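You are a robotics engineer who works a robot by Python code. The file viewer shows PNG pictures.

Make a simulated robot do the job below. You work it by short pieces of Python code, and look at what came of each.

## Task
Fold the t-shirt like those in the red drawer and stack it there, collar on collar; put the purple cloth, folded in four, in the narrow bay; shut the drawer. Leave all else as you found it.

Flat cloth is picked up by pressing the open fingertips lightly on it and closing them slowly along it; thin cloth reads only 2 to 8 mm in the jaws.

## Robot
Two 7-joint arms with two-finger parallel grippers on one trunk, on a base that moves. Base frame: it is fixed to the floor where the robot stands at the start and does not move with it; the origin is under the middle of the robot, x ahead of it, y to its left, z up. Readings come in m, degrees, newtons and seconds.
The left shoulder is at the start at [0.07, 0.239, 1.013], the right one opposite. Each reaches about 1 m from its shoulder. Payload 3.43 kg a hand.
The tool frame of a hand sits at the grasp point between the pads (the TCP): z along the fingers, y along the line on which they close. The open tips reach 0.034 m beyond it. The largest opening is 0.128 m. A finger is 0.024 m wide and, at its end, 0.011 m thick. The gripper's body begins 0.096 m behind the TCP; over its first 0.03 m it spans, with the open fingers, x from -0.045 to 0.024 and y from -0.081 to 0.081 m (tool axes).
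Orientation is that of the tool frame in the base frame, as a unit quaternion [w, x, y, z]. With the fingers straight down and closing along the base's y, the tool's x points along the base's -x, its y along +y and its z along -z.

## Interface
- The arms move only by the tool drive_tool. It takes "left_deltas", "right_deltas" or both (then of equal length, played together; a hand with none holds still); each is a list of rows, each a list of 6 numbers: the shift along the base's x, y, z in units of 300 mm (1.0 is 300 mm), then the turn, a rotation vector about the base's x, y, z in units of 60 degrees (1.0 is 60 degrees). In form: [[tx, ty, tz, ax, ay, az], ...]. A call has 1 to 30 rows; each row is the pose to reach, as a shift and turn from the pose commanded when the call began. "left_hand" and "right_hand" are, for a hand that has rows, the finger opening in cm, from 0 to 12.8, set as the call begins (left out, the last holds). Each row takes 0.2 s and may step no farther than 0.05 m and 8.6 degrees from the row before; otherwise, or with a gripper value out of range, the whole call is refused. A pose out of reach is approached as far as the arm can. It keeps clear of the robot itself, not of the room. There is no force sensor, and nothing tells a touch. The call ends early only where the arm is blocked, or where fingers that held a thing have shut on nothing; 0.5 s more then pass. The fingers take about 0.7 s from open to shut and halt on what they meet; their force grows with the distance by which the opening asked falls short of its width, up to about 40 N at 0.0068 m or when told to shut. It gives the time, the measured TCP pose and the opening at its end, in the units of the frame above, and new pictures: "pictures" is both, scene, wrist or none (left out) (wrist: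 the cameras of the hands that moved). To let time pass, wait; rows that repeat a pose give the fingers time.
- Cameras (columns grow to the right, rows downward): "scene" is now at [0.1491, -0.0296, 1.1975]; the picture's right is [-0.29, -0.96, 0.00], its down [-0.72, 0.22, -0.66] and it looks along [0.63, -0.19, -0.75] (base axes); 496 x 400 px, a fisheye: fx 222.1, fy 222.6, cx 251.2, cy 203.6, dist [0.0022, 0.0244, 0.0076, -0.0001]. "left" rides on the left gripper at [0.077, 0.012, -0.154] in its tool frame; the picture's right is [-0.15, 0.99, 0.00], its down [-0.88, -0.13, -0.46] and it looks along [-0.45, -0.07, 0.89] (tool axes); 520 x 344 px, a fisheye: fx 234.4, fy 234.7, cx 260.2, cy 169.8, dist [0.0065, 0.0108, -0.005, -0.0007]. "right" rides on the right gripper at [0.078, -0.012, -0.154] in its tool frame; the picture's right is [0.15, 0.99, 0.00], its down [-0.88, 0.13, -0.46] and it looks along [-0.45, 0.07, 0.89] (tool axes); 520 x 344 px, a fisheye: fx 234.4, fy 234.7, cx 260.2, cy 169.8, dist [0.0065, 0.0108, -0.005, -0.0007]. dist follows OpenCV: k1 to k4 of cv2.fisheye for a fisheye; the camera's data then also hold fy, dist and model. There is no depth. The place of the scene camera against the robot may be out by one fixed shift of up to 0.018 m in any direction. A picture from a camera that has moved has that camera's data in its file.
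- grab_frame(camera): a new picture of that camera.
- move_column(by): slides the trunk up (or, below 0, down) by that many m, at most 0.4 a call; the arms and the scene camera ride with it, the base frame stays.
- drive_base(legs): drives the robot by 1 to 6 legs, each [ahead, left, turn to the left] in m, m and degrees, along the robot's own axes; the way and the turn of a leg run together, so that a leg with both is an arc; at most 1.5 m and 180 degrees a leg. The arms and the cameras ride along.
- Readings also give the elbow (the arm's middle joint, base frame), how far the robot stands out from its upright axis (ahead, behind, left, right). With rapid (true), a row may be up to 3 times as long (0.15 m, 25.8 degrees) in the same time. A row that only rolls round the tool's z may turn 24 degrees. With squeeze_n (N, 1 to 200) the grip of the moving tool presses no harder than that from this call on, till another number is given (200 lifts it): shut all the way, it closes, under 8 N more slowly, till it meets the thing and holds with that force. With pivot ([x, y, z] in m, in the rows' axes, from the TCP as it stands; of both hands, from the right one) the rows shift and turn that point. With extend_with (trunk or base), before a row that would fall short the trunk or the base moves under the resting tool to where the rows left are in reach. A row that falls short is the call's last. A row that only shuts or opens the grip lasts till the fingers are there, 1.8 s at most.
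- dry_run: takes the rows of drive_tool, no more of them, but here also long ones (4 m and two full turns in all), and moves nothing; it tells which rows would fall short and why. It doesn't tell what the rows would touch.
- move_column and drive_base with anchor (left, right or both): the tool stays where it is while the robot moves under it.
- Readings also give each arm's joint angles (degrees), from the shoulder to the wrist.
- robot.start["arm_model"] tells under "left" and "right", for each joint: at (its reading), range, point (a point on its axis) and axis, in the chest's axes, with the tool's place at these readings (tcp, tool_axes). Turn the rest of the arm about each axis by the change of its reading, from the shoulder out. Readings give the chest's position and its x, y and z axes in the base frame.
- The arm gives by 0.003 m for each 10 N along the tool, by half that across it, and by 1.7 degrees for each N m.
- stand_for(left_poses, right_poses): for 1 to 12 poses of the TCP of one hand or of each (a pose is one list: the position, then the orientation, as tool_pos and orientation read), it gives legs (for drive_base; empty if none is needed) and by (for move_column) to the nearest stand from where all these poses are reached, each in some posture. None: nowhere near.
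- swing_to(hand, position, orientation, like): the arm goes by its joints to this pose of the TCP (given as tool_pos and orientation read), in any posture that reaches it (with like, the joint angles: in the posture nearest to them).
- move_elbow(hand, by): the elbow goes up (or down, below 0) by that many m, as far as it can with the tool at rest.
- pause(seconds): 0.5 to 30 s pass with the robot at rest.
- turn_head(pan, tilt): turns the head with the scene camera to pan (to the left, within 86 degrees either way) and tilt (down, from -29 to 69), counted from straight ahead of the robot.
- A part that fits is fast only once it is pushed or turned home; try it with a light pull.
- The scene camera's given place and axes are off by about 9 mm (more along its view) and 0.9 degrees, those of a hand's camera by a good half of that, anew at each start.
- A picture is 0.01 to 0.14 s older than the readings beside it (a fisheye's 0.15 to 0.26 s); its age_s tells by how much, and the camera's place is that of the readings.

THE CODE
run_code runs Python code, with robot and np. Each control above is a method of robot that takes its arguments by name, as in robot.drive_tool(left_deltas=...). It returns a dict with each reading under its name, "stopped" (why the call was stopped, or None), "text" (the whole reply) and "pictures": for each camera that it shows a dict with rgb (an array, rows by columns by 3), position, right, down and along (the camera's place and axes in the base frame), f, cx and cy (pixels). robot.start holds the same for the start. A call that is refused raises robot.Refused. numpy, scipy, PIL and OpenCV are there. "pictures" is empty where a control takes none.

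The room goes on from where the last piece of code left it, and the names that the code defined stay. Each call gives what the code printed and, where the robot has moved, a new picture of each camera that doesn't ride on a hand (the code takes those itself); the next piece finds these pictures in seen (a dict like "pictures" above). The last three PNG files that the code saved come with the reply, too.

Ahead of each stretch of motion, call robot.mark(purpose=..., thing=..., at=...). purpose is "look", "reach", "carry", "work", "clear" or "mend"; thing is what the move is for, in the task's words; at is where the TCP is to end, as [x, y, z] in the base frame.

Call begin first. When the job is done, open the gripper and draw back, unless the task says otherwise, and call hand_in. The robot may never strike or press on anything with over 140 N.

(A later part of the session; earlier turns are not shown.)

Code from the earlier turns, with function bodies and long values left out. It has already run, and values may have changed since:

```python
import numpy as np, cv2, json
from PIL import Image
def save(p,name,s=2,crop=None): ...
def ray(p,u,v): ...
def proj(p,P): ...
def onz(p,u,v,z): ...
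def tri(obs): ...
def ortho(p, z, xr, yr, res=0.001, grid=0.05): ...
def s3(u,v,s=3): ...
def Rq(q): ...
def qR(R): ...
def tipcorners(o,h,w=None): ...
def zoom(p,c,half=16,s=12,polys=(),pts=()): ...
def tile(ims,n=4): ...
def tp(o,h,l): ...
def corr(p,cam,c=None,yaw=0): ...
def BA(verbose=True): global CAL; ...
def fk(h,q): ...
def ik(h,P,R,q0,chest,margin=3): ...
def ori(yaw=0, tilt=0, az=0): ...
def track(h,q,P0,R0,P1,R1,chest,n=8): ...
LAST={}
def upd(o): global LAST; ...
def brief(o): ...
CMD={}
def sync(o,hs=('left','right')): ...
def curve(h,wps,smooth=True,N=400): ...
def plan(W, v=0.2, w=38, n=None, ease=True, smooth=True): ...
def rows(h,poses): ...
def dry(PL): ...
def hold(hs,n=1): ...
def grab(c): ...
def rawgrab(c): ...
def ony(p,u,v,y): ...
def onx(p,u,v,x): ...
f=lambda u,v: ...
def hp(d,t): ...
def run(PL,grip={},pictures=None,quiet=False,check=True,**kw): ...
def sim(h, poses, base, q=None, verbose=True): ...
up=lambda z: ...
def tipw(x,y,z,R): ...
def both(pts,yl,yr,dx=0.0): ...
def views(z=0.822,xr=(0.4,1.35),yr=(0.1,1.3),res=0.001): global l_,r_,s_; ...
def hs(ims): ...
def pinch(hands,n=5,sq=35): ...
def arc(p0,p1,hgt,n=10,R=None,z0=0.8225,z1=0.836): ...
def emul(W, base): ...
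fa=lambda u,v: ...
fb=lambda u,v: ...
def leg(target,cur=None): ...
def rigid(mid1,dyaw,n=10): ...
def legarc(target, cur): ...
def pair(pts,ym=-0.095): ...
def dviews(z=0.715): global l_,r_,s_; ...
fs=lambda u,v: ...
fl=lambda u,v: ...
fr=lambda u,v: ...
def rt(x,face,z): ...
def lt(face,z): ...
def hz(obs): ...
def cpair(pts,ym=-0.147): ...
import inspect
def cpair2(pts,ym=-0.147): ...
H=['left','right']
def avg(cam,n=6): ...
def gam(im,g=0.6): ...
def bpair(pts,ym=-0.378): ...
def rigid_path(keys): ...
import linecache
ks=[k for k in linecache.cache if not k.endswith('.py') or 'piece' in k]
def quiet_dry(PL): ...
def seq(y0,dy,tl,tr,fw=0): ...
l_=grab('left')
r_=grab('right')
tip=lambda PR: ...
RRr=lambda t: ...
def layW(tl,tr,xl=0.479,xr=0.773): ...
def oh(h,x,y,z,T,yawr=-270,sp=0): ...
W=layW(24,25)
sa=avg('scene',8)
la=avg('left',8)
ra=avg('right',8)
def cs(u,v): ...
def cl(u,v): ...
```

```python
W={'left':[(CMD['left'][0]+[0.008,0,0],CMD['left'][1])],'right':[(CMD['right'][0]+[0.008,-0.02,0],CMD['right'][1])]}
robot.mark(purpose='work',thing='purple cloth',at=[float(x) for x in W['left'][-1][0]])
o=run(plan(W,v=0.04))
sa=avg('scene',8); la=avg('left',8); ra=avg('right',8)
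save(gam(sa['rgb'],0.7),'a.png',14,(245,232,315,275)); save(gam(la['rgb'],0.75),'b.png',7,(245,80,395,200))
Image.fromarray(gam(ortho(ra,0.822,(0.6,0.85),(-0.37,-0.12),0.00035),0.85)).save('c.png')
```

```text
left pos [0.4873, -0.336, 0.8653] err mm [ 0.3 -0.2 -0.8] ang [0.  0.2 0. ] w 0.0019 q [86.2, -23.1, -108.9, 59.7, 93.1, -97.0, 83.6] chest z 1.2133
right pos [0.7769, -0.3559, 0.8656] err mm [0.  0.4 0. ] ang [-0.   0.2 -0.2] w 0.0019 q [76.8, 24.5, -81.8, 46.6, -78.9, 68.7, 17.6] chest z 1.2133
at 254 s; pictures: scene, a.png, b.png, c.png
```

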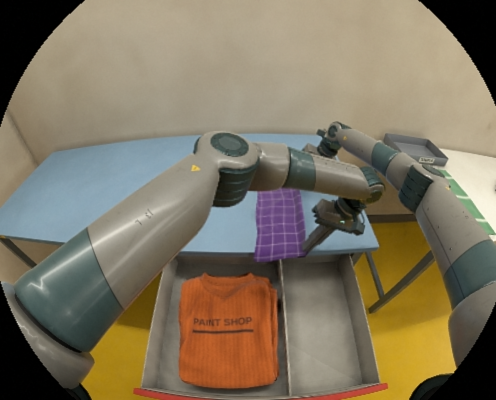

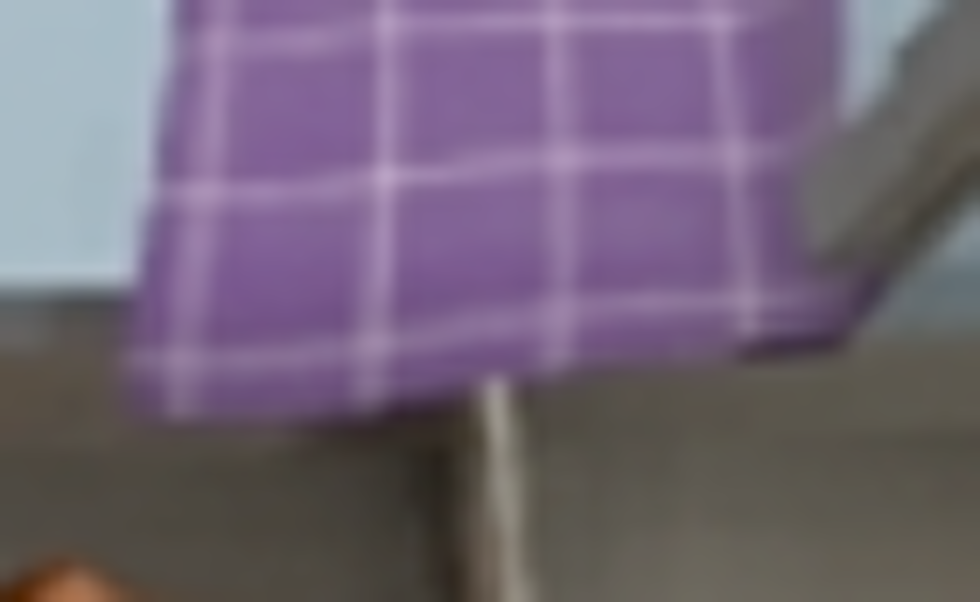

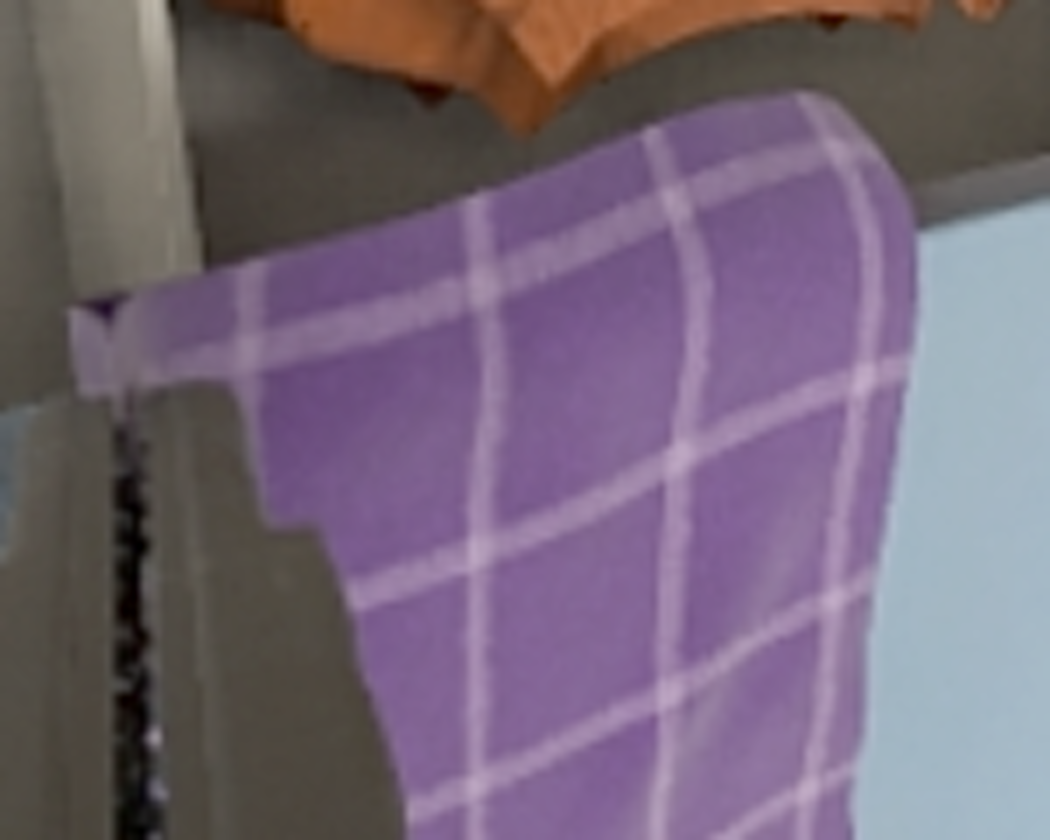

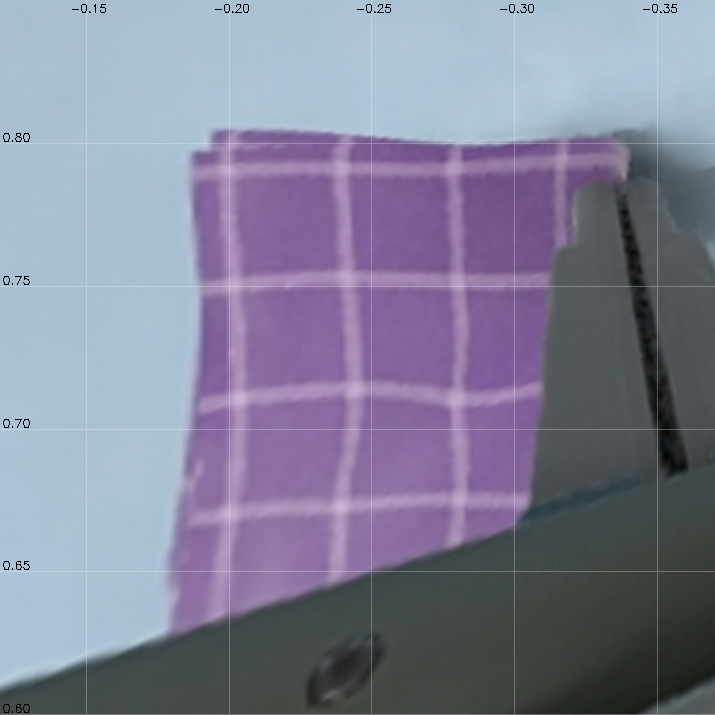

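```python
for n,a,b in[('1x1',(180,362),(842,152)),('end1',(176,415),(803,95)),('1x2',(372,350),(675,202)),('end2',(368,408),(650,130)),('2x1',(202,195),(862,378))]:
    print(n,tri([cs(*a),cl(*b)]))
def ohp(x,z,T,ym=-0.2555,sp=3,d=0.125):
    return {'left':oh('left',x,ym+d/2,z,T,-270,sp),'right':oh('right',x,ym-d/2,z,T,-270,sp)}
print('dirs',[ohp(0,0,60)[h][1].apply([0,0,1]).round(2) for h in H])
def cat(*L): return {h:[k[h] for k in L] for h in H}
rel={h:(CMD[h][0]+[0,-0.02,0.024],CMD[h][1]) for h in H}
for T in (55,62,70):
  for b in [(-0.25,-0.152,-0.9,1.12),(-0.25,-0.152,-0.9,1.05),(-0.25,-0.25,-0.9,1.05),(-0.3,-0.25,-0.9,1.05)]:
    m1={'left':tipw(0.50,-0.31,0.92,ori(-15,15,60)),'right':tipw(0.765,-0.39,0.93,ori(-195,22,50))}
    m2={'left':tipw(0.56,-0.22,0.96,ori(-55,T*0.55,10)),'right':tipw(0.70,-0.37,0.97,ori(-235,T*0.6,15))}
    G=emul(cat(ohp(0.41,0.85,T),ohp(0.483,0.8235,T)),b)
    Bk=emul(cat(ohp(0.46,1.0,T/2),ohp(0.40,1.13,10,-0.33),ohp(0.24,1.0,0,-0.375),ohp(0.42,0.83,0,-0.375),ohp(0.25,0.683,25,-0.375)),b)
    A0=cat(rel,m1,m2)
    t1=quiet_dry(plan({h:A0[h]+G[h] for h in H},v=0.2,n=30))
    t2=quiet_dry(plan({h:A0[h]+G[h]+Bk[h] for h in H},v=0.2,n=30))
    print(T,b,t1[:110],'|',t2[:110])
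```

```text
1x1 (array([ 0.4739, -0.18  ,  0.812 ]), [0.0006, 0.0006])
end1 (array([ 0.4658, -0.1791,  0.8027]), [0.0002, 0.0002])
1x2 (array([ 0.475 , -0.2208,  0.814 ]), [0.001, 0.001])
end2 (array([ 0.4646, -0.2196,  0.8075]), [0.0012, 0.0012])
2x1 (array([ 0.5102, -0.1858,  0.8219]), [0.0005, 0.0005])
dirs [array([ 0.86, -0.05, -0.5 ]), array([ 0.86,  0.05, -0.5 ])]
55 (-0.25, -0.152, -0.9, 1.12) left hand would fall short: row 2 (row 2: joint 2 at its end (1 is at the shoulder); short by 0.014 m and 0.0  | left hand would fall short: row 1 (row 1: joint 2 at its end (1 is at the shoulder); short by 0.012 m and 0.0 
55 (-0.25, -0.152, -0.9, 1.05) left hand would fall short: row 2 (row 2: joint 2 at its end (1 is at the shoulder); short by 0.014 m and 1.0  | left hand would fall short: row 1 (row 1: joint 2 at its end (1 is at the shoulder); short by 0.012 m and 0.0 
55 (-0.25, -0.25, -0.9, 1.05) left hand would fall short: row 2 (row 2: joint 2 at its end (1 is at the shoulder); short by 0.014 m and 1.0  | left hand would fall short: row 1 (row 1: joint 2 at its end (1 is at the shoulder); short by 0.012 m and 0.0 
55 (-0.3, -0.25, -0.9, 1.05) left hand would fall short: row 2 (row 2: joint 2 at its end (1 is at the shoulder); short by 0.014 m and 0.0  | left hand would fall short: row 1 (row 1: joint 2 at its end (1 is at the shoulder); short by 0.012 m and 0.0 
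62 (-0.25, -0.152, -0.9, 1.12) left hand would fall short: row 2 (row 2: joint 2 at its end (1 is at the shoulder); short by 0.014 m and 1.0  | left hand would fall short: row 1 (row 1: joint 2 at its end (1 is at the shoulder); short by 0.012 m and 0.0 
62 (-0.25, -0.152, -0.9, 1.05) left hand would fall short: row 2 (row 2: joint 2 at its end (1 is at the shoulder); short by 0.014 m and 1.0  | left hand would fall short: row 1 (row 1: joint 2 at its end (1 is at the shoulder); short by 0.012 m and 0.0 
62 (-0.25, -0.25, -0.9, 1.05) left hand would fall short: row 2 (row 2: joint 2 at its end (1 is at the shoulder); short by 0.014 m and 1.0  | left hand would fall short: row 1 (row 1: joint 2 at its end (1 is at the shoulder); short by 0.012 m and 0.0 
62 (-0.3, -0.25, -0.9, 1.05) left hand would fall short: row 2 (row 2: joint 2 at its end (1 is at the shoulder); short by 0.014 m and 1.0  | left hand would fall short: row 1 (row 1: joint 2 at its end (1 is at the shoulder); short by 0.012 m and 0.0 
70 (-0.25, -0.152, -0.9, 1.12) left hand would fall short: row 2 (row 2: joint 2 at its end (1 is at the shoulder); short by 0.014 m and 1.0  | left hand would fall short: row 1 (row 1: joint 2 at its end (1 is at the shoulder); short by 0.011 m and 0.0 
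70 (-0.25, -0.152, -0.9, 1.05) left hand would fall short: row 2 (row 2: joint 2 at its end (1 is at the shoulder); short by 0.014 m and 1.0  | left hand would fall short: row 1 (row 1: joint 2 at its end (1 is at the shoulder); short by 0.011 m and 0.0 
70 (-0.25, -0.25, -0.9, 1.05) left hand would fall short: row 2 (row 2: joint 2 at its end (1 is at the shoulder); short by 0.014 m and 1.0  | left hand would fall short: row 1 (row 1: joint 2 at its end (1 is at the shoulder); short by 0.011 m and 0.0 
70 (-0.3, -0.25, -0.9, 1.05) left hand would fall short: row 2 (row 2: joint 2 at its end (1 is at the shoulder); short by 0.014 m and 1.0  | left hand would fall short: row 1 (row 1: joint 2 at its end (1 is at the shoulder); short by 0.011 m and 0.0
at 254 s; pictures: scene
```

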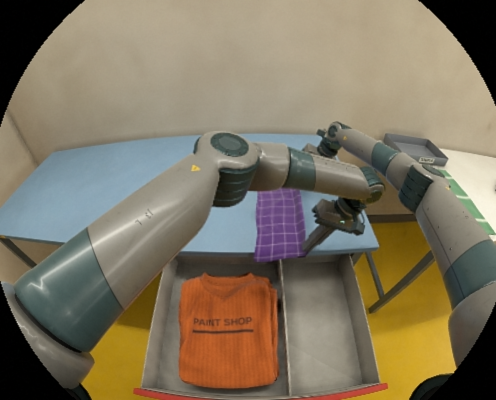

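```python
rel={'left':tipw(0.487,-0.338,0.858,ori(0,18.5,90)),'right':(CMD['right'][0]+[0,-0.02,0.024],CMD['right'][1])}
def qd(PL):
    t=quiet_dry(PL); return 'ok' if t.startswith('every') else t[:105]
for T in (62,70,78):
  for b in [(-0.25,-0.152,-0.9,1.12),(-0.25,-0.152,-0.9,1.03),(-0.3,-0.25,-0.9,1.10),(-0.3,-0.25,-0.9,1.03)]:
    m1={'left':tipw(0.50,-0.31,0.92,ori(-15,15,60)),'right':tipw(0.765,-0.39,0.93,ori(-195,22,50))}
    m2={'left':tipw(0.56,-0.22,0.96,ori(-55,T*0.55,10)),'right':tipw(0.70,-0.37,0.97,ori(-235,T*0.6,15))}
    G=emul(cat(ohp(0.41,0.85,T),ohp(0.483,0.8235,T)),b)
    Bk=emul(cat(ohp(0.46,1.0,T/2),ohp(0.40,1.13,10,-0.33),ohp(0.24,1.0,0,-0.375),ohp(0.42,0.83,0,-0.375),ohp(0.25,0.683,25,-0.375)),b)
    A0=cat(rel,m1,m2)
    print(T,b,qd(plan({h:A0[h]+G[h] for h in H},v=0.2,n=30)),'|',qd(plan({h:A0[h]+G[h]+Bk[h] for h in H},v=0.2,n=30)))
```

```text
62 (-0.25, -0.152, -0.9, 1.12) right hand would fall short: row 24, 25, 26, 27, 28, 29, 30 (row 24: joint 5, 7 at its end (1 is at the s | right hand would fall short: row 10, 11, 12 (row 10: joint 5, 7 at its end (1 is at the shoulder); short 
62 (-0.25, -0.152, -0.9, 1.03) ok | ok
62 (-0.3, -0.25, -0.9, 1.1) right hand would fall short: row 25, 26, 27, 28, 29, 30 (row 25: joint 5, 7 at its end (1 is at the shoul | right hand would fall short: row 10, 11 (row 10: joint 5, 7 at its end (1 is at the shoulder); short by 0
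62 (-0.3, -0.25, -0.9, 1.03) ok | ok
70 (-0.25, -0.152, -0.9, 1.12) right hand would fall short: row 22, 23, 24, 25, 26, 27, 28, 29, 30 (row 22: joint 5 at its end (1 is at  | right hand would fall short: row 9, 10, 11, 12 (row 9: joint 5 at its end (1 is at the shoulder); short b
70 (-0.25, -0.152, -0.9, 1.03) right hand would fall short: row 24, 25, 26, 27, 28, 29, 30 (row 24: joint 5, 7 at its end (1 is at the s | right hand would fall short: row 10, 11 (row 10: joint 5, 7 at its end (1 is at the shoulder); short by 0
70 (-0.3, -0.25, -0.9, 1.1) right hand would fall short: row 23, 24, 25, 26, 27, 28, 29, 30 (row 23: joint 5, 7 at its end (1 is at t | right hand would fall short: row 9, 10, 11, 12 (row 9: joint 5, 7 at its end (1 is at the shoulder); shor
70 (-0.3, -0.25, -0.9, 1.03) right hand would fall short: row 24, 25, 26, 27, 28, 29, 30 (row 24: joint 5, 7 at its end (1 is at the s | right hand would fall short: row 10, 11 (row 10: joint 5, 7 at its end (1 is at the shoulder); short by 0
78 (-0.25, -0.152, -0.9, 1.12) right hand would fall short: row 21, 22, 23, 24, 25, 26, 27, 28, 29, 30 (row 21: joint 5 at its end (1 is | right hand would fall short: row 9, 10, 11, 12, 13 (row 9: joint 5 at its end (1 is at the shoulder); sho
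78 (-0.25, -0.152, -0.9, 1.03) right hand would fall short: row 22, 23, 24, 25, 26, 27, 28, 29, 30 (row 22: joint 5 at its end (1 is at  | right hand would fall short: row 9, 10, 11, 12, 13 (row 9: joint 5 at its end (1 is at the shoulder); sho
78 (-0.3, -0.25, -0.9, 1.1) right hand would fall short: row 21, 22, 23, 24, 25, 26, 27, 28, 29, 30 (row 21: joint 5 at its end (1 is | right hand would fall short: row 9, 10, 11, 12, 13 (row 9: joint 5 at its end (1 is at the shoulder); sho
78 (-0.3, -0.25, -0.9, 1.03) right hand would fall short: row 22, 23, 24, 25, 26, 27, 28, 29, 30 (row 22: joint 5, 7 at its end (1 is  | right hand would fall short: row 9, 10, 11, 12, 13 (row 9: joint 5, 7 at its end (1 is at the shoulder);
at 254 s; pictures: scene
```

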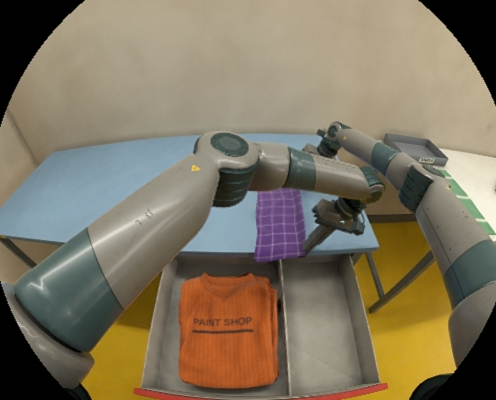

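```python
def ohp(x,z,TL,TR=None,ym=-0.2555,sp=3,d=0.125):
    TR=TL if TR is None else TR
    return {'left':oh('left',x,ym+d/2,z,TL,-270,sp),'right':oh('right',x,ym-d/2,z,TR,-270,sp)}
for TL,TR in ((72,45),(72,50),(80,45)):
  for b in [(-0.25,-0.152,-0.9),(-0.30,-0.152,-0.9),(-0.25,-0.152,-0.9,1.12)]:
    m1={'left':tipw(0.50,-0.31,0.92,ori(-15,15,60)),'right':tipw(0.765,-0.39,0.93,ori(-195,22,50))}
    m2={'left':tipw(0.56,-0.22,0.96,ori(-55,TL*0.55,10)),'right':tipw(0.70,-0.37,0.97,ori(-235,TR*0.6,15))}
    G=emul(cat(ohp(0.41,0.85,TL,TR),ohp(0.483,0.81,TL,TR)),b)
    Bk=emul(cat(ohp(0.46,1.0,30),ohp(0.40,1.13,10,ym=-0.33),ohp(0.24,1.0,0,ym=-0.375),ohp(0.42,0.83,0,ym=-0.375),ohp(0.25,0.683,25,ym=-0.375)),b)
    A0=cat(rel,m1,m2)
    print(TL,TR,b,qd(plan({h:A0[h]+G[h] for h in H},v=0.2,n=30)),'|',qd(plan({h:A0[h]+G[h]+Bk[h] for h in H},v=0.2,n=30)))
```

```text
72 45 (-0.25, -0.152, -0.9) ok | ok
72 45 (-0.3, -0.152, -0.9) ok | ok
72 45 (-0.25, -0.152, -0.9, 1.12) ok | ok
72 50 (-0.25, -0.152, -0.9) right hand would fall short: row 26, 27, 28 (row 26: joint 5, 7 at its end (1 is at the shoulder); short  | right hand would fall short: row 11 (row 11: joint 5, 7 at its end (1 is at the shoulder); short by 0.019
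72 50 (-0.3, -0.152, -0.9) ok | ok
72 50 (-0.25, -0.152, -0.9, 1.12) ok | ok
80 45 (-0.25, -0.152, -0.9) ok | ok
80 45 (-0.3, -0.152, -0.9) ok | ok
80 45 (-0.25, -0.152, -0.9, 1.12) ok | ok
at 254 s; pictures: scene
```

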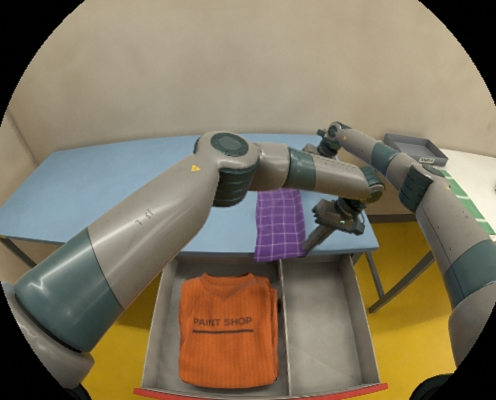

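```python
TL,TR=72,48
m1={'left':tipw(0.50,-0.31,0.91,ori(-15,17,55)),'right':tipw(0.765,-0.385,0.915,ori(-195,22,50))}
m2={'left':tipw(0.56,-0.225,0.93,ori(-55,TL*0.55,10)),'right':tipw(0.70,-0.36,0.93,ori(-235,TR*0.65,15))}
W=cat(rel,m1,m2,ohp(0.65,0.91,TL,TR))
PL=plan(W,v=0.17,w=38)
PL={h:[CMD[h]]*2+PL[h] for h in PL}
robot.mark(purpose='clear',thing='purple cloth',at=[float(x) for x in W['left'][-1][0]])
o=run(PL,grip={'left':2.6,'right':2.6})
views(0.823,(0.4,0.9),(-0.5,0.0),0.0007)
```

```text
left pos [0.6181, -0.1918, 0.9202] err mm [ 0.4 -0.6 -0.3] ang [-0.1  0.2  0.2] w 0.0258 q [96.1, -1.4, -134.8, 110.6, 16.2, -92.5, 49.3] chest z 1.2122
right pos [0.6252, -0.3197, 0.9327] err mm [ 0.4  0.1 -0. ] ang [ 0.1  0.1 -0.1] w 0.0258 q [65.7, 41.1, -79.3, 121.5, -154.7, 80.9, 168.0] chest z 1.2122
at 260 s; pictures: scene, s.png, o2.png, lr.png
```

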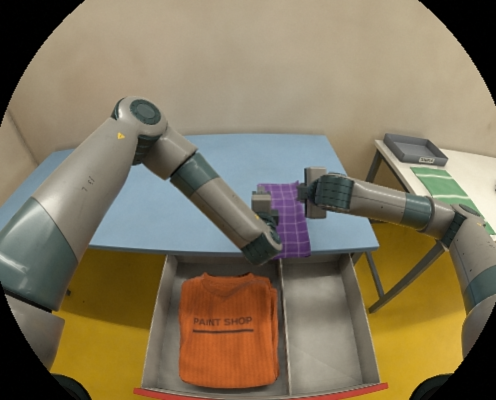

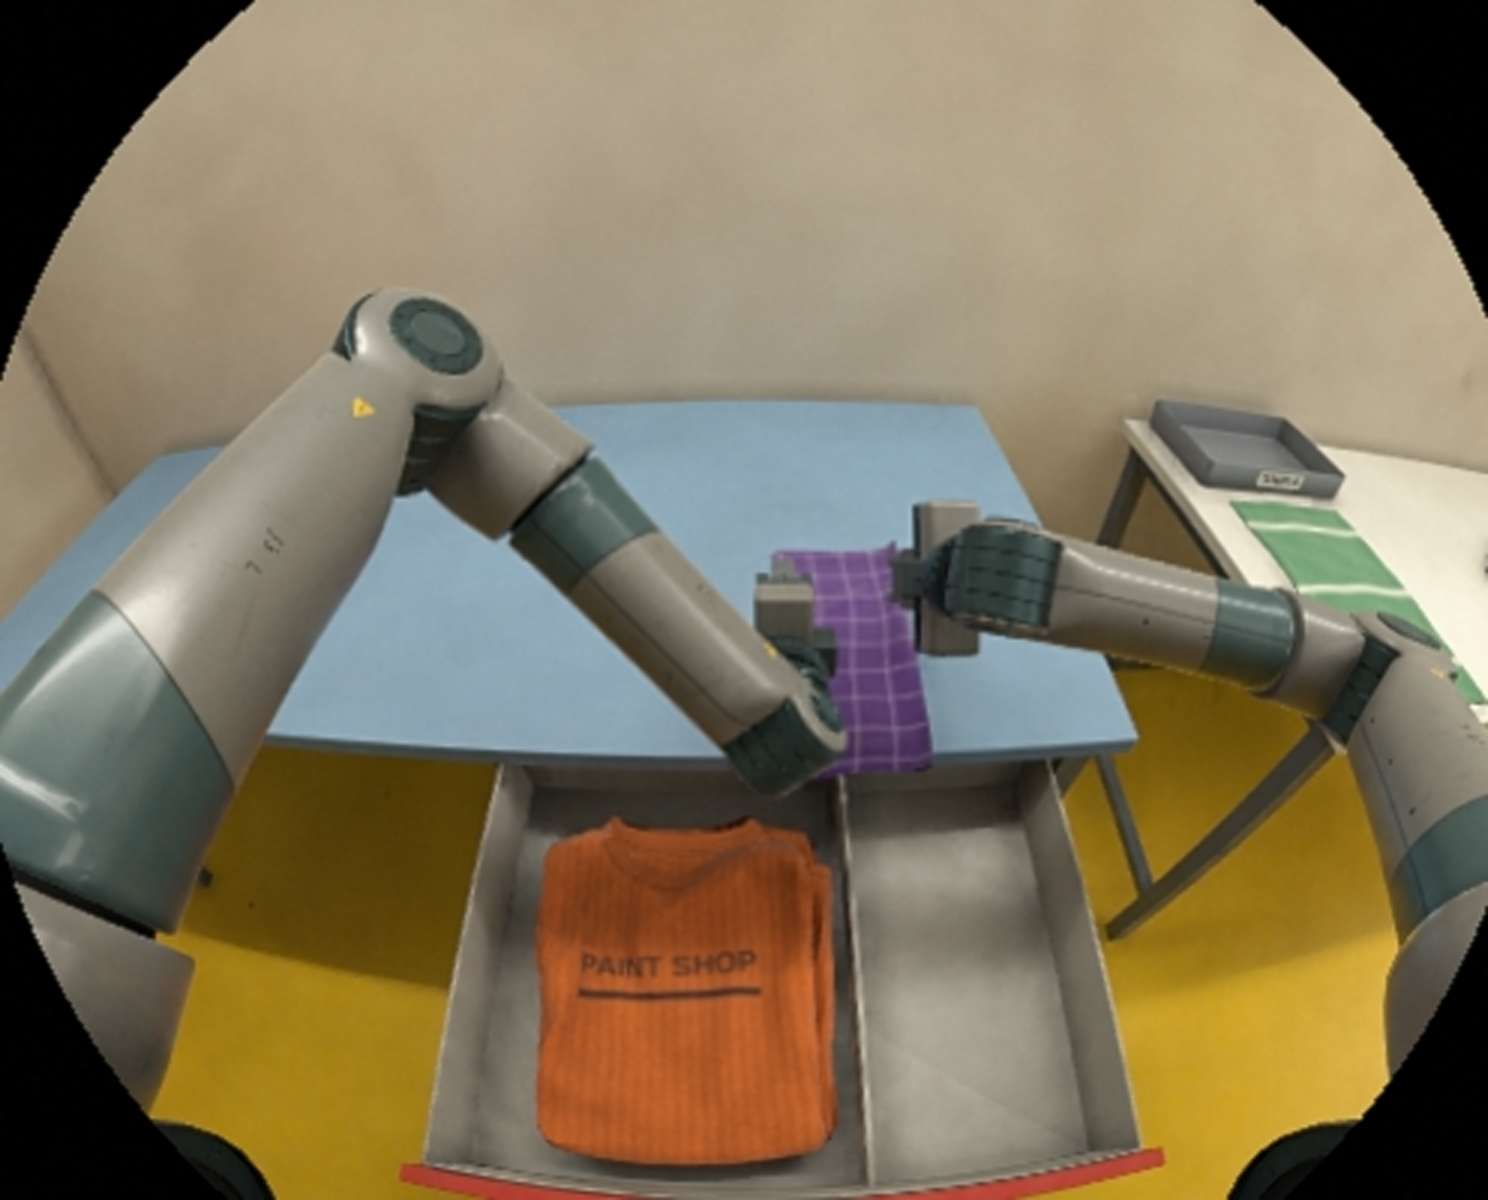

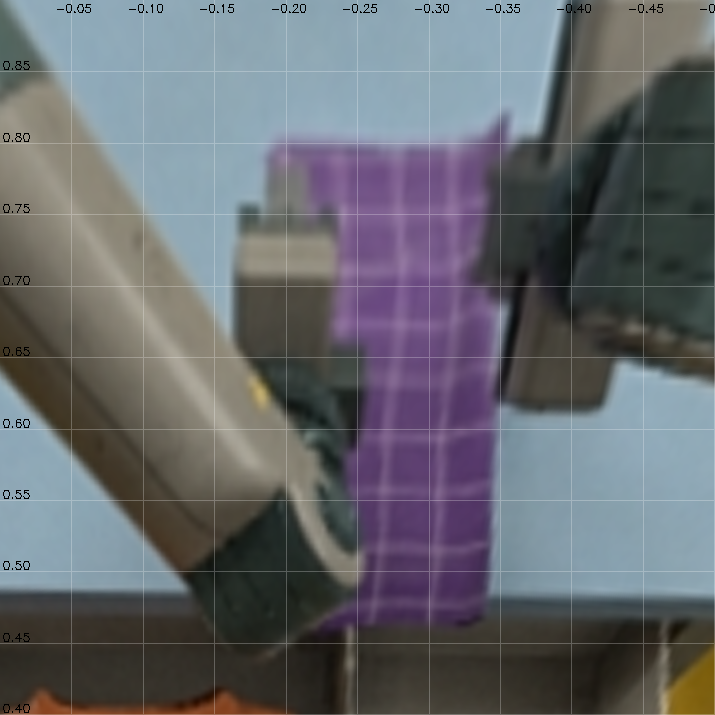

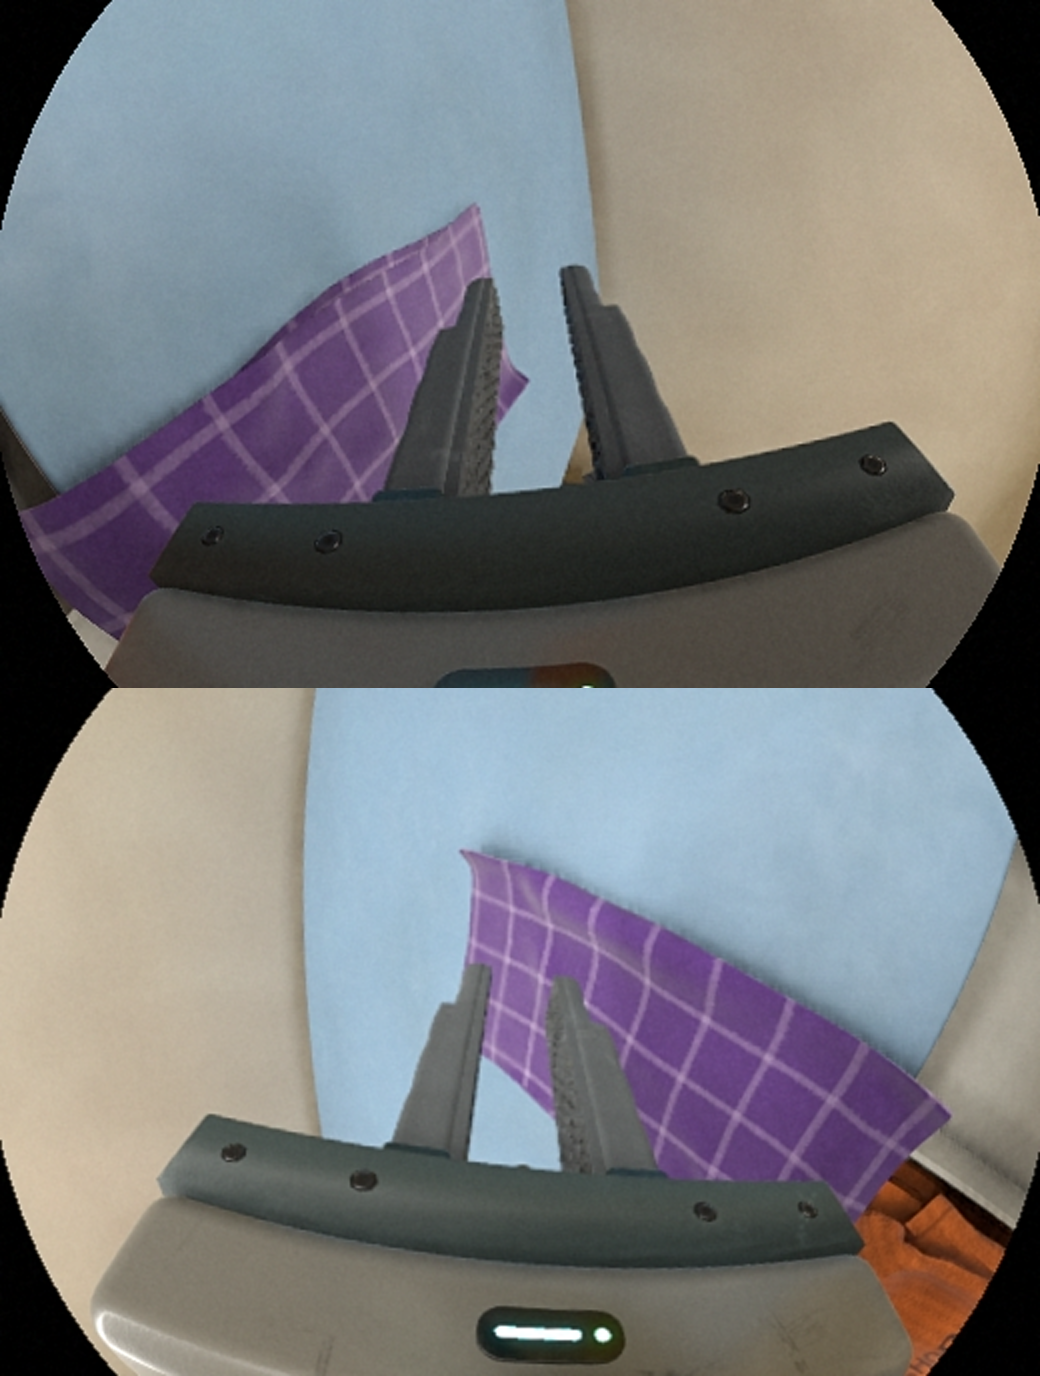

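```python
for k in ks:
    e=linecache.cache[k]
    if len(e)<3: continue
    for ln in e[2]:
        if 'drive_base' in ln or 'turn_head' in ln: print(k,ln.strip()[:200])
print(LAST['robot x, y, heading'],LAST['stands out'],LAST['right_elbow'])
```

```text
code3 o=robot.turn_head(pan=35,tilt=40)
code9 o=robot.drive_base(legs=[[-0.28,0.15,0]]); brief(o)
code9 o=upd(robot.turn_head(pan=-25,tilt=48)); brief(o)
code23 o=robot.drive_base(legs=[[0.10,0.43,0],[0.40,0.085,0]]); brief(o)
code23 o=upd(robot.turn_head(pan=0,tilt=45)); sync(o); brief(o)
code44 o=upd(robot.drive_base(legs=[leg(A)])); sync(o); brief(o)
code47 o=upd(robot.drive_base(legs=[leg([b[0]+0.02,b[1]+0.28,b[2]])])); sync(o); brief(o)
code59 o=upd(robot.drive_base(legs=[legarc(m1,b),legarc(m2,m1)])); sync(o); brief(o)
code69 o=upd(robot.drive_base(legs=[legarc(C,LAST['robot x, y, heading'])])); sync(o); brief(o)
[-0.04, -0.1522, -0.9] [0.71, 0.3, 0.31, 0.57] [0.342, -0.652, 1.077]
at 260 s; pictures: none, as the robot has not moved
```

```python
b=(-0.28,-0.152,-0.9)
G=emul(cat(ohp(0.41,0.91,TL,TR),ohp(0.44,0.83,TL,TR),ohp(0.483,0.81,TL,TR),ohp(0.46,1.0,30),ohp(0.40,1.13,10,ym=-0.33),ohp(0.24,1.0,0,ym=-0.375),ohp(0.42,0.83,0,ym=-0.375),ohp(0.25,0.683,25,ym=-0.375)),b)
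t=qd(plan(G,v=0.2,n=30)); print(t)
if t=='ok':
    robot.mark(purpose='reach',thing='purple cloth',at=[0.45,-0.192,0.834])
    o=upd(robot.drive_base(legs=[legarc(b,LAST['robot x, y, heading'])])); sync(o); brief(o)
    views(0.823,(0.35,0.85),(-0.5,0.0),0.0007)
```

```text
ok
t 261.8 stopped None base [-0.2731, -0.1488, -0.9] chest [-0.274, -0.152, 1.2122]
  left [0.3771, -0.1926, 0.921] [0.429, 0.583, 0.563, 0.4] w 0.0258 [96.1, -1.4, -134.8, 110.8, 16.1, -92.6, 49.3]
  right [0.3838, -0.3209, 0.9335] [-0.304, 0.652, -0.64, 0.271] w 0.0258 [65.7, 41.1, -79.3, 121.7, -154.8, 81.0, 168.1]
at 262 s; pictures: scene, s.png, o2.png, lr.png
```

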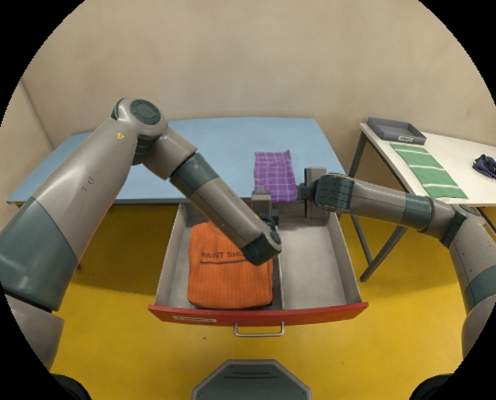

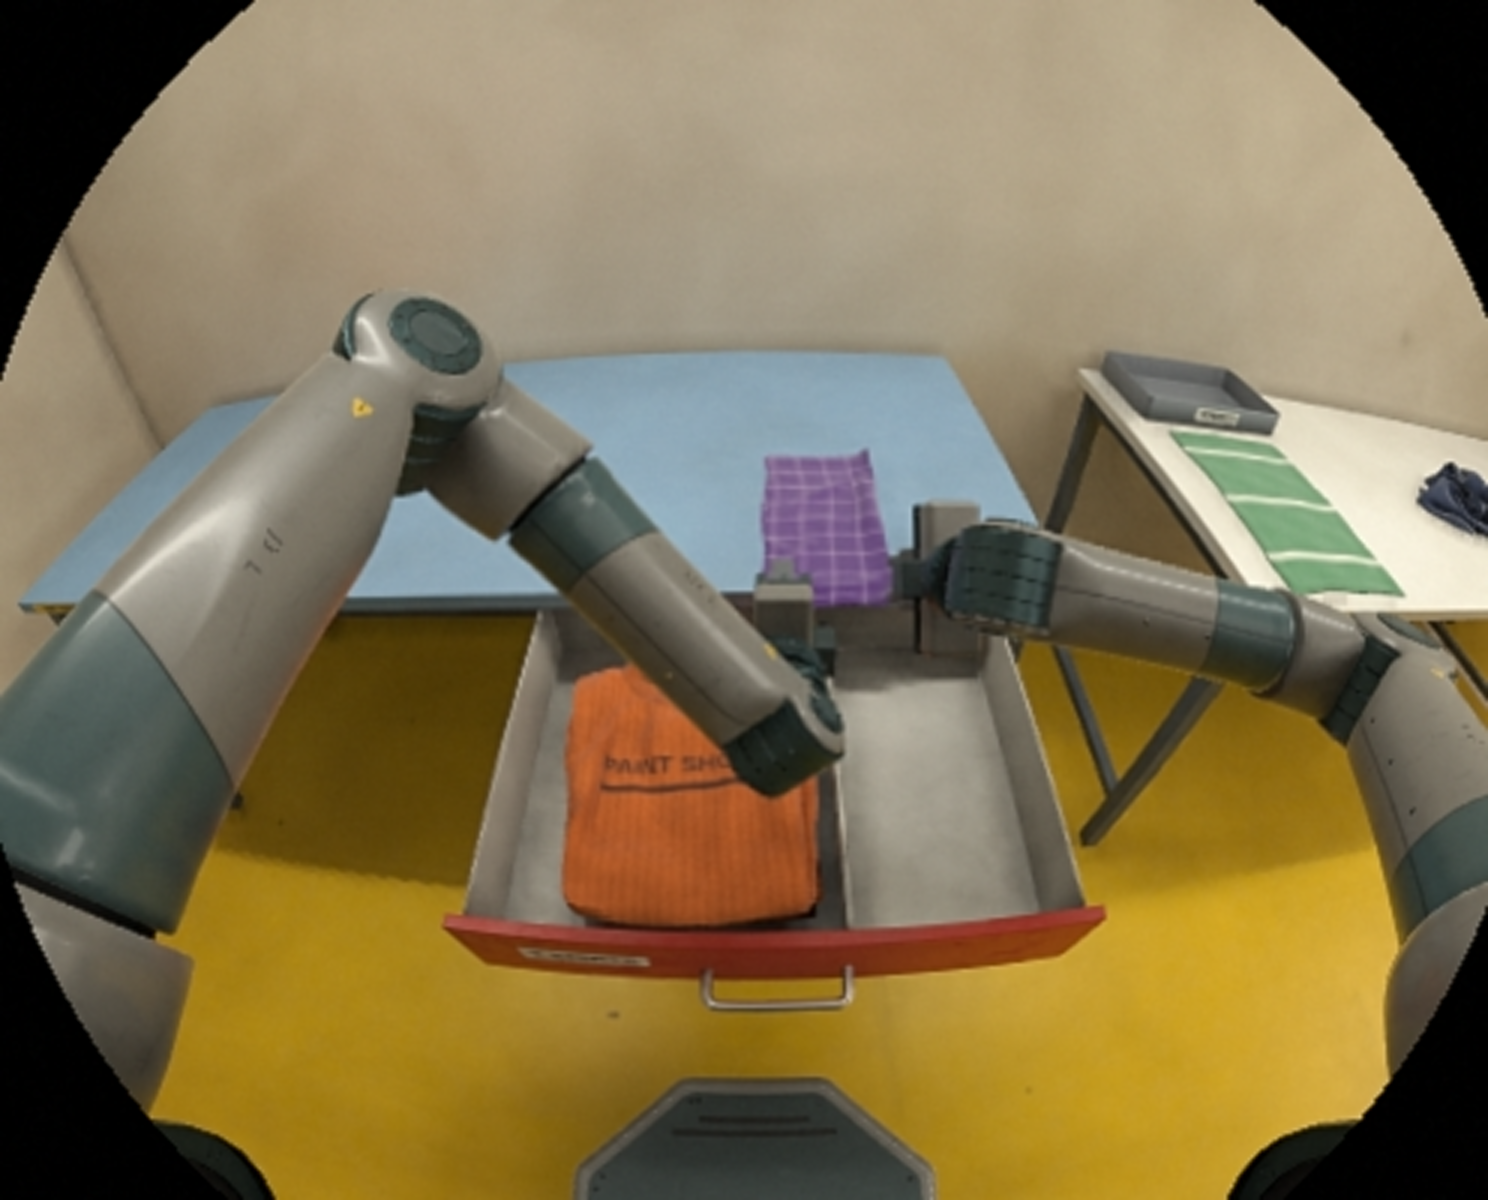

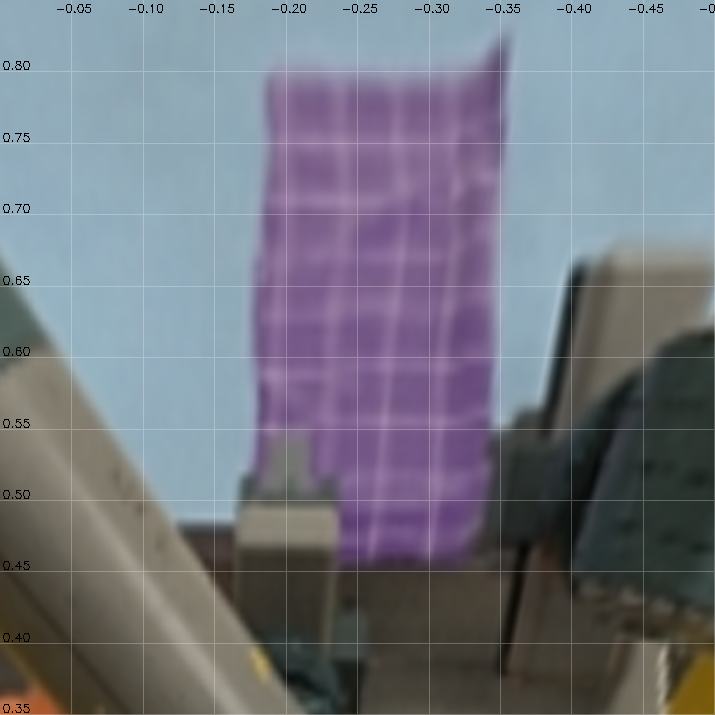

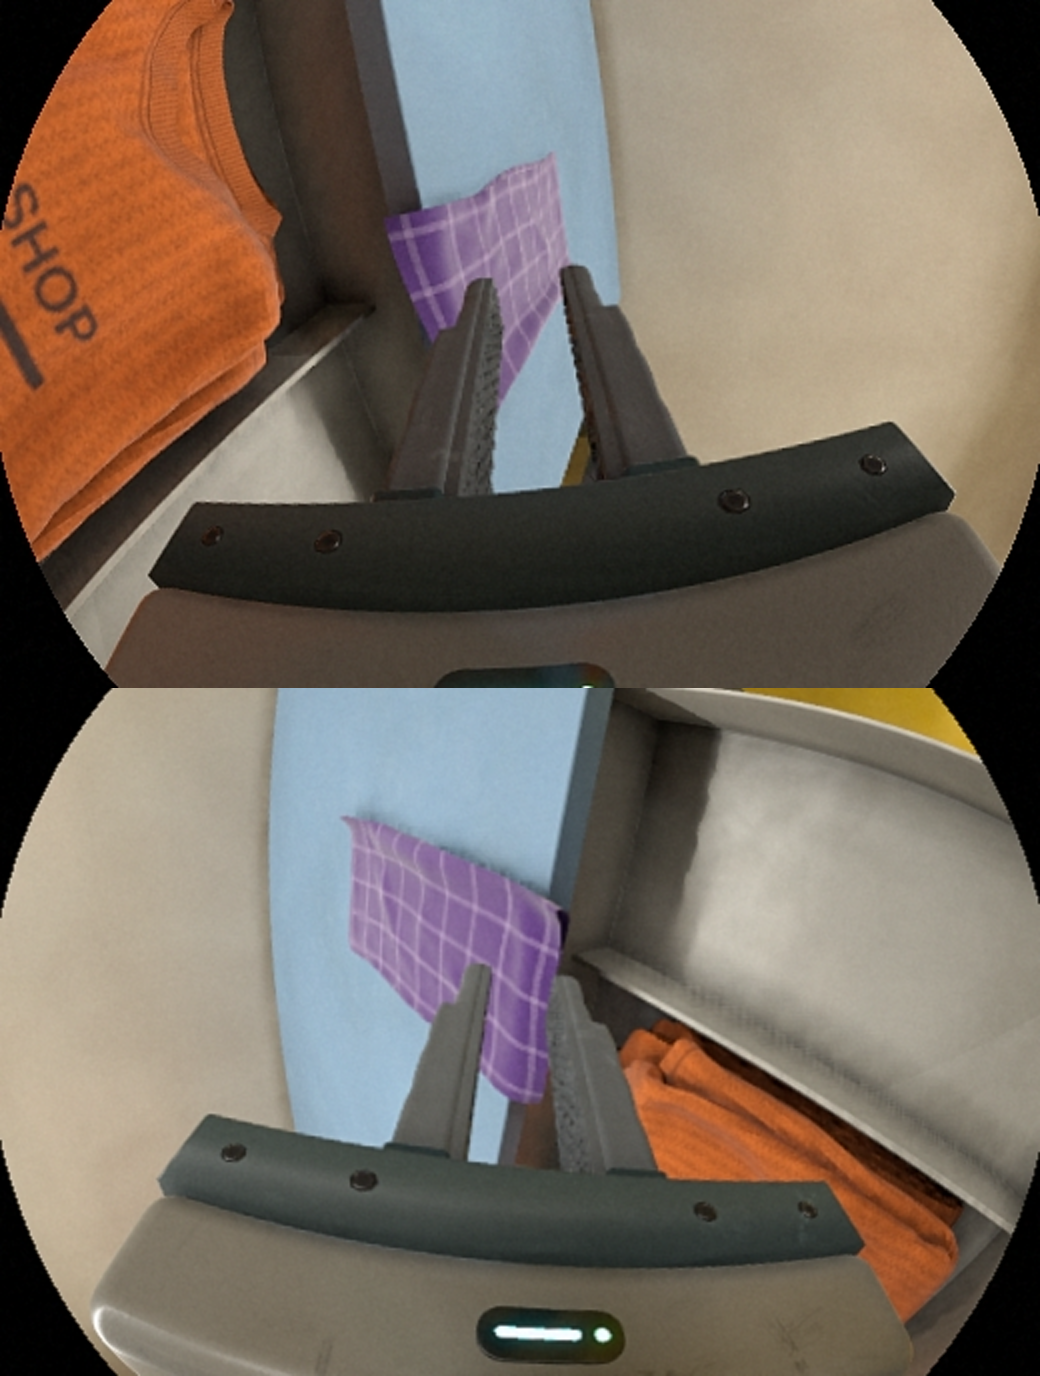

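```python
print('open corner',tri([(l_,*s3(386,218,2)),(r_,*s3(541,1103-688,2))]))
print('edge',onz(l_,*s3(417,180,2),0.8195),onz(r_,*s3(556,860-688,2),0.8195))
W={'left':[oh('left',0.44,-0.192,0.817,TL,-270,3)],'right':[oh('right',0.445,-0.315,0.838,TR,-270,3)]}
o=run(plan(W,v=0.13),grip={'left':6.0,'right':5.5})
la=avg('left',6); ra=avg('right',6)
save(gam(la['rgb'],0.75),'a.png',5,(170,50,370,220)); save(gam(ra['rgb'],0.8),'b.png',5,(160,50,360,250))
```

```text
open corner (array([ 0.4665, -0.1694,  0.8074]), [0.0012, 0.0012])
edge [ 0.4920817  -0.15368137  0.8195    ] [ 0.48489704 -0.35985724  0.8195    ]
left pos [0.4081, -0.1898, 0.8269] err mm [ 0.4  0.4 -0.6] ang [ 0.2  0.  -0.1] w 0.0598 q [76.8, 5.7, -125.2, 96.8, -0.8, -87.7, 35.2] chest z 1.212
right pos [0.4204, -0.3166, 0.8605] err mm [ 0.6  0.2 -0.2] ang [ 0.1  0.1 -0.2] w 0.0547 q [55.5, 37.2, -74.1, 110.6, -161.8, 73.4, 162.2] chest z 1.212
at 263 s; pictures: scene, a.png, b.png
```

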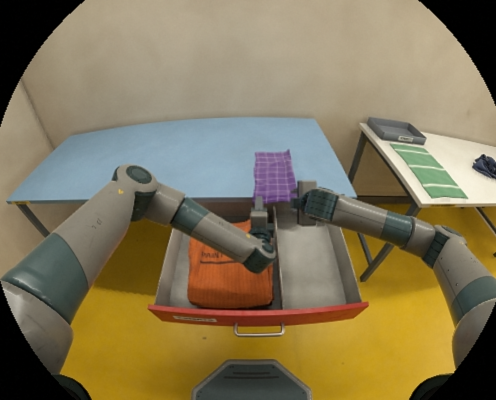

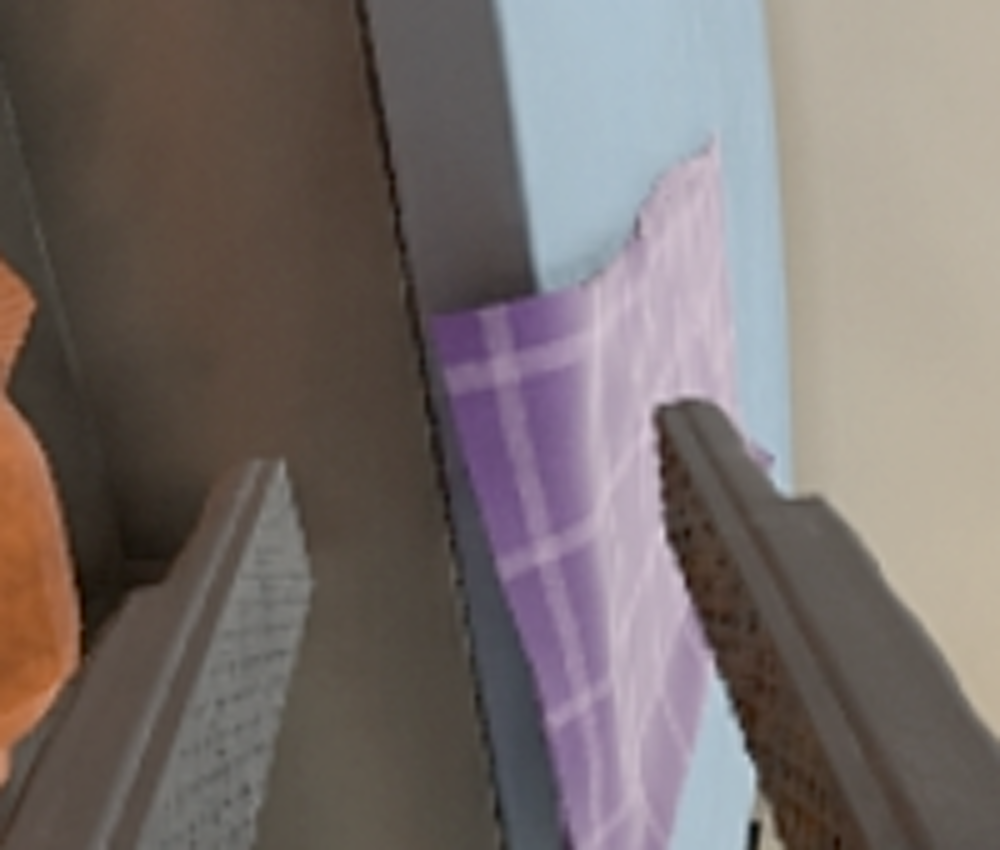

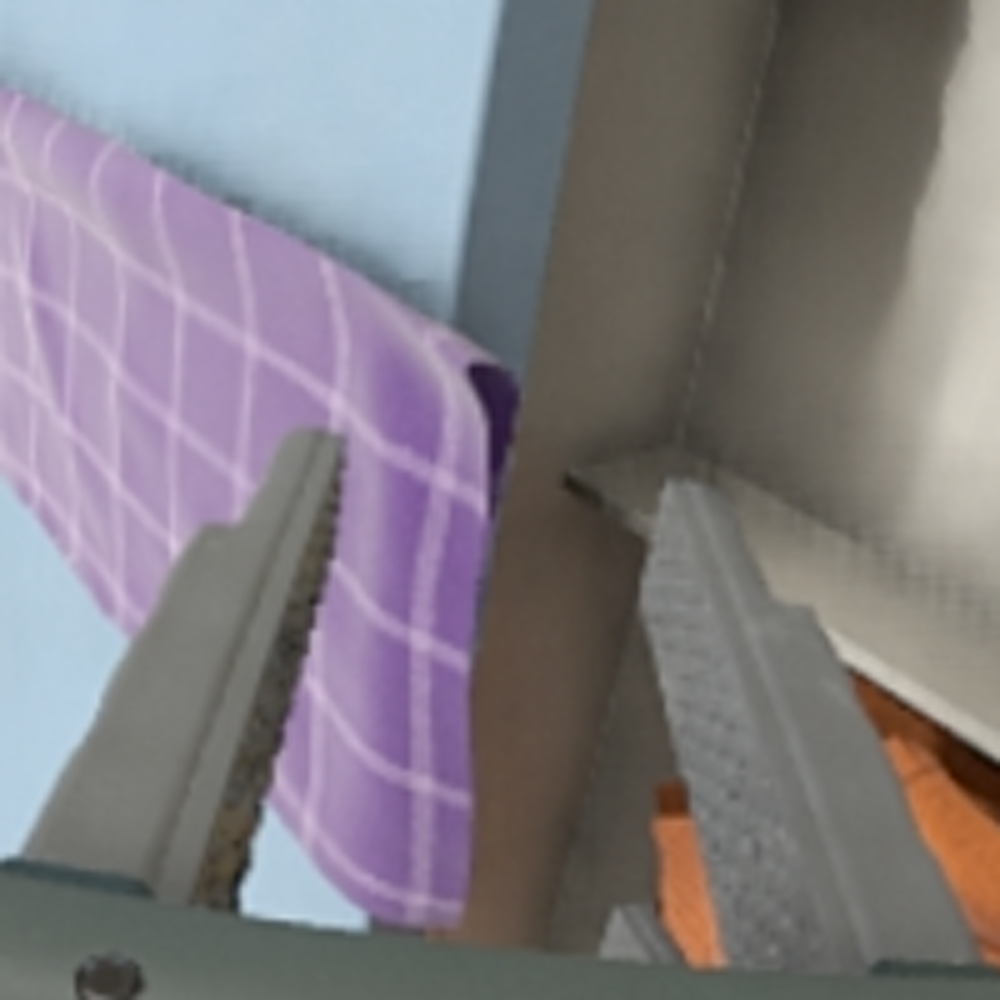

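```python
def cL(u,v): a=s3(u,v,5); return (la,a[0]+170,a[1]+50)
def cR(u,v): a=s3(u,v,5); return (ra,a[0]+160,a[1]+50)
print('open corner',tri([cL(431,316),cR(462,921),(l_,*s3(386,218,2)),(r_,*s3(541,1103-688,2))]))
print('end x stripe1',tri([cL(448,382),cR(467,905)]),'end x2',tri([cL(502,578),cR(470,802)]),'end x3',tri([cL(547,724),cR(472,665)]))
print('fold end',tri([cR(470,368),(r_,*s3(556,910-688,2))]), tri([cR(488,508),(r_,*s3(559,952-688,2))]))
for z in (0.82,0.825,0.83): print(z,onz(*cR(470,368),z).round(4),onz(*cR(488,508),z).round(4),onz(*cR(517,385),z-0.008).round(4))
def plane(p,a,b):
    o_,d1=ray(p,*a); _,d2=ray(p,*b); n=np.cross(d1,d2); return o_,n/np.linalg.norm(n)
def edge(pls,y):
    A=np.array([[n[0],n[2]] for o_,n in pls]); b=np.array([n@o_-n[1]*y for o_,n in pls]); return np.linalg.lstsq(A,b,rcond=None)[0].round(4)
pL1=plane(la,cL(497,10)[1:],cL(538,285)[1:]); pL0=plane(l_,s3(381,5,2),s3(421,200,2))
pR1=plane(ra,cR(501,10)[1:],cR(454,320)[1:]); pR0=plane(r_,s3(586,695-688,2),s3(551,885-688,2))
print('edge L',edge([pL1,pL0],-0.15),'edge R',edge([pR1,pR0],-0.36),'all',edge([pL1,pL0,pR1,pR0],-0.25))
print(onz(*cR(454,320),0.8195),onz(*cL(538,285),0.8195))
```

```text
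open corner (array([ 0.4691, -0.1693,  0.8038]), [0.0007, 0.0027, 0.0025, 0.0025])
end x stripe1 (array([ 0.4667, -0.1811,  0.8048]), [0.0005, 0.0005]) end x2 (array([ 0.4656, -0.2212,  0.8104]), [0.0004, 0.0004]) end x3 (array([ 0.4696, -0.2598,  0.8137]), [0.0, 0.0])
fold end (array([ 0.4739, -0.3293,  0.8232]), [0.0, 0.0]) (array([ 0.4672, -0.3017,  0.8195]), [0.0006, 0.0006])
0.82 [ 0.4772 -0.3277  0.82  ] [ 0.4661 -0.3018  0.82  ] [ 0.4715 -0.3252  0.812 ]
0.825 [ 0.4719 -0.3302  0.825 ] [ 0.4612 -0.3051  0.825 ] [ 0.4666 -0.3276  0.817 ]
0.83 [ 0.4666 -0.3327  0.83  ] [ 0.4562 -0.3085  0.83  ] [ 0.4617 -0.33    0.822 ]
edge L [0.4977 0.8156] edge R [0.4894 0.8149] all [0.4858 0.8202]
[ 0.48443638 -0.33537894  0.8195    ] [ 0.48447292 -0.16859565  0.8195    ]
at 263 s; pictures: none, as the robot has not moved
```

```python
TL=80; yl,yr=-0.192,-0.3145
def byL(h,x,z,w):
    T=TL if h=='left' else TR; n=np.array([np.cos(np.radians(T)),np.sin(np.radians(T))])
    C=np.array([x,z])+n*w/2
    return oh(h,C[0],yl if h=='left' else yr,C[1],T,-270,3)
WA={'left':[byL('left',0.462,0.789,0.05),byL('left',0.4835,0.791,0.05)],'right':[byL('right',0.462,0.797,0.052),byL('right',0.4835,0.794,0.052)]}
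dd=yl-yr
Bk=cat(ohp(0.46,1.0,30,d=dd,ym=-0.253),ohp(0.40,1.13,10,ym=-0.33,d=dd),ohp(0.24,1.0,0,ym=-0.375,d=dd),ohp(0.42,0.83,0,ym=-0.375,d=dd),ohp(0.25,0.683,25,ym=-0.375,d=dd))
print(qd(plan({h:WA[h]+Bk[h] for h in H},v=0.2,n=30)))
robot.mark(purpose='reach',thing='purple cloth',at=[float(x) for x in WA['left'][-1][0]])
o=run(plan(WA,v=0.06,w=15),grip={'left':5.0,'right':5.2})
la=avg('left',6); ra=avg('right',6)
save(gam(la['rgb'],0.75),'a.png',5,(170,50,370,220)); save(gam(ra['rgb'],0.8),'b.png',5,(160,50,360,250))
```

```text
ok
left pos [0.4551, -0.1902, 0.821] err mm [ 0.7  0.  -0.5] ang [0.2 0.  0. ] w 0.0498 q [72.7, 5.0, -124.0, 85.6, -10.3, -84.0, 35.2] chest z 1.2114
right pos [0.4764, -0.316, 0.8355] err mm [ 0.7  0.3 -0.5] ang [ 0.2  0.2 -0.2] w 0.0519 q [56.0, 33.2, -73.4, 97.9, -160.8, 65.6, 158.1] chest z 1.2114
at 265 s; pictures: scene, a.png, b.png
```

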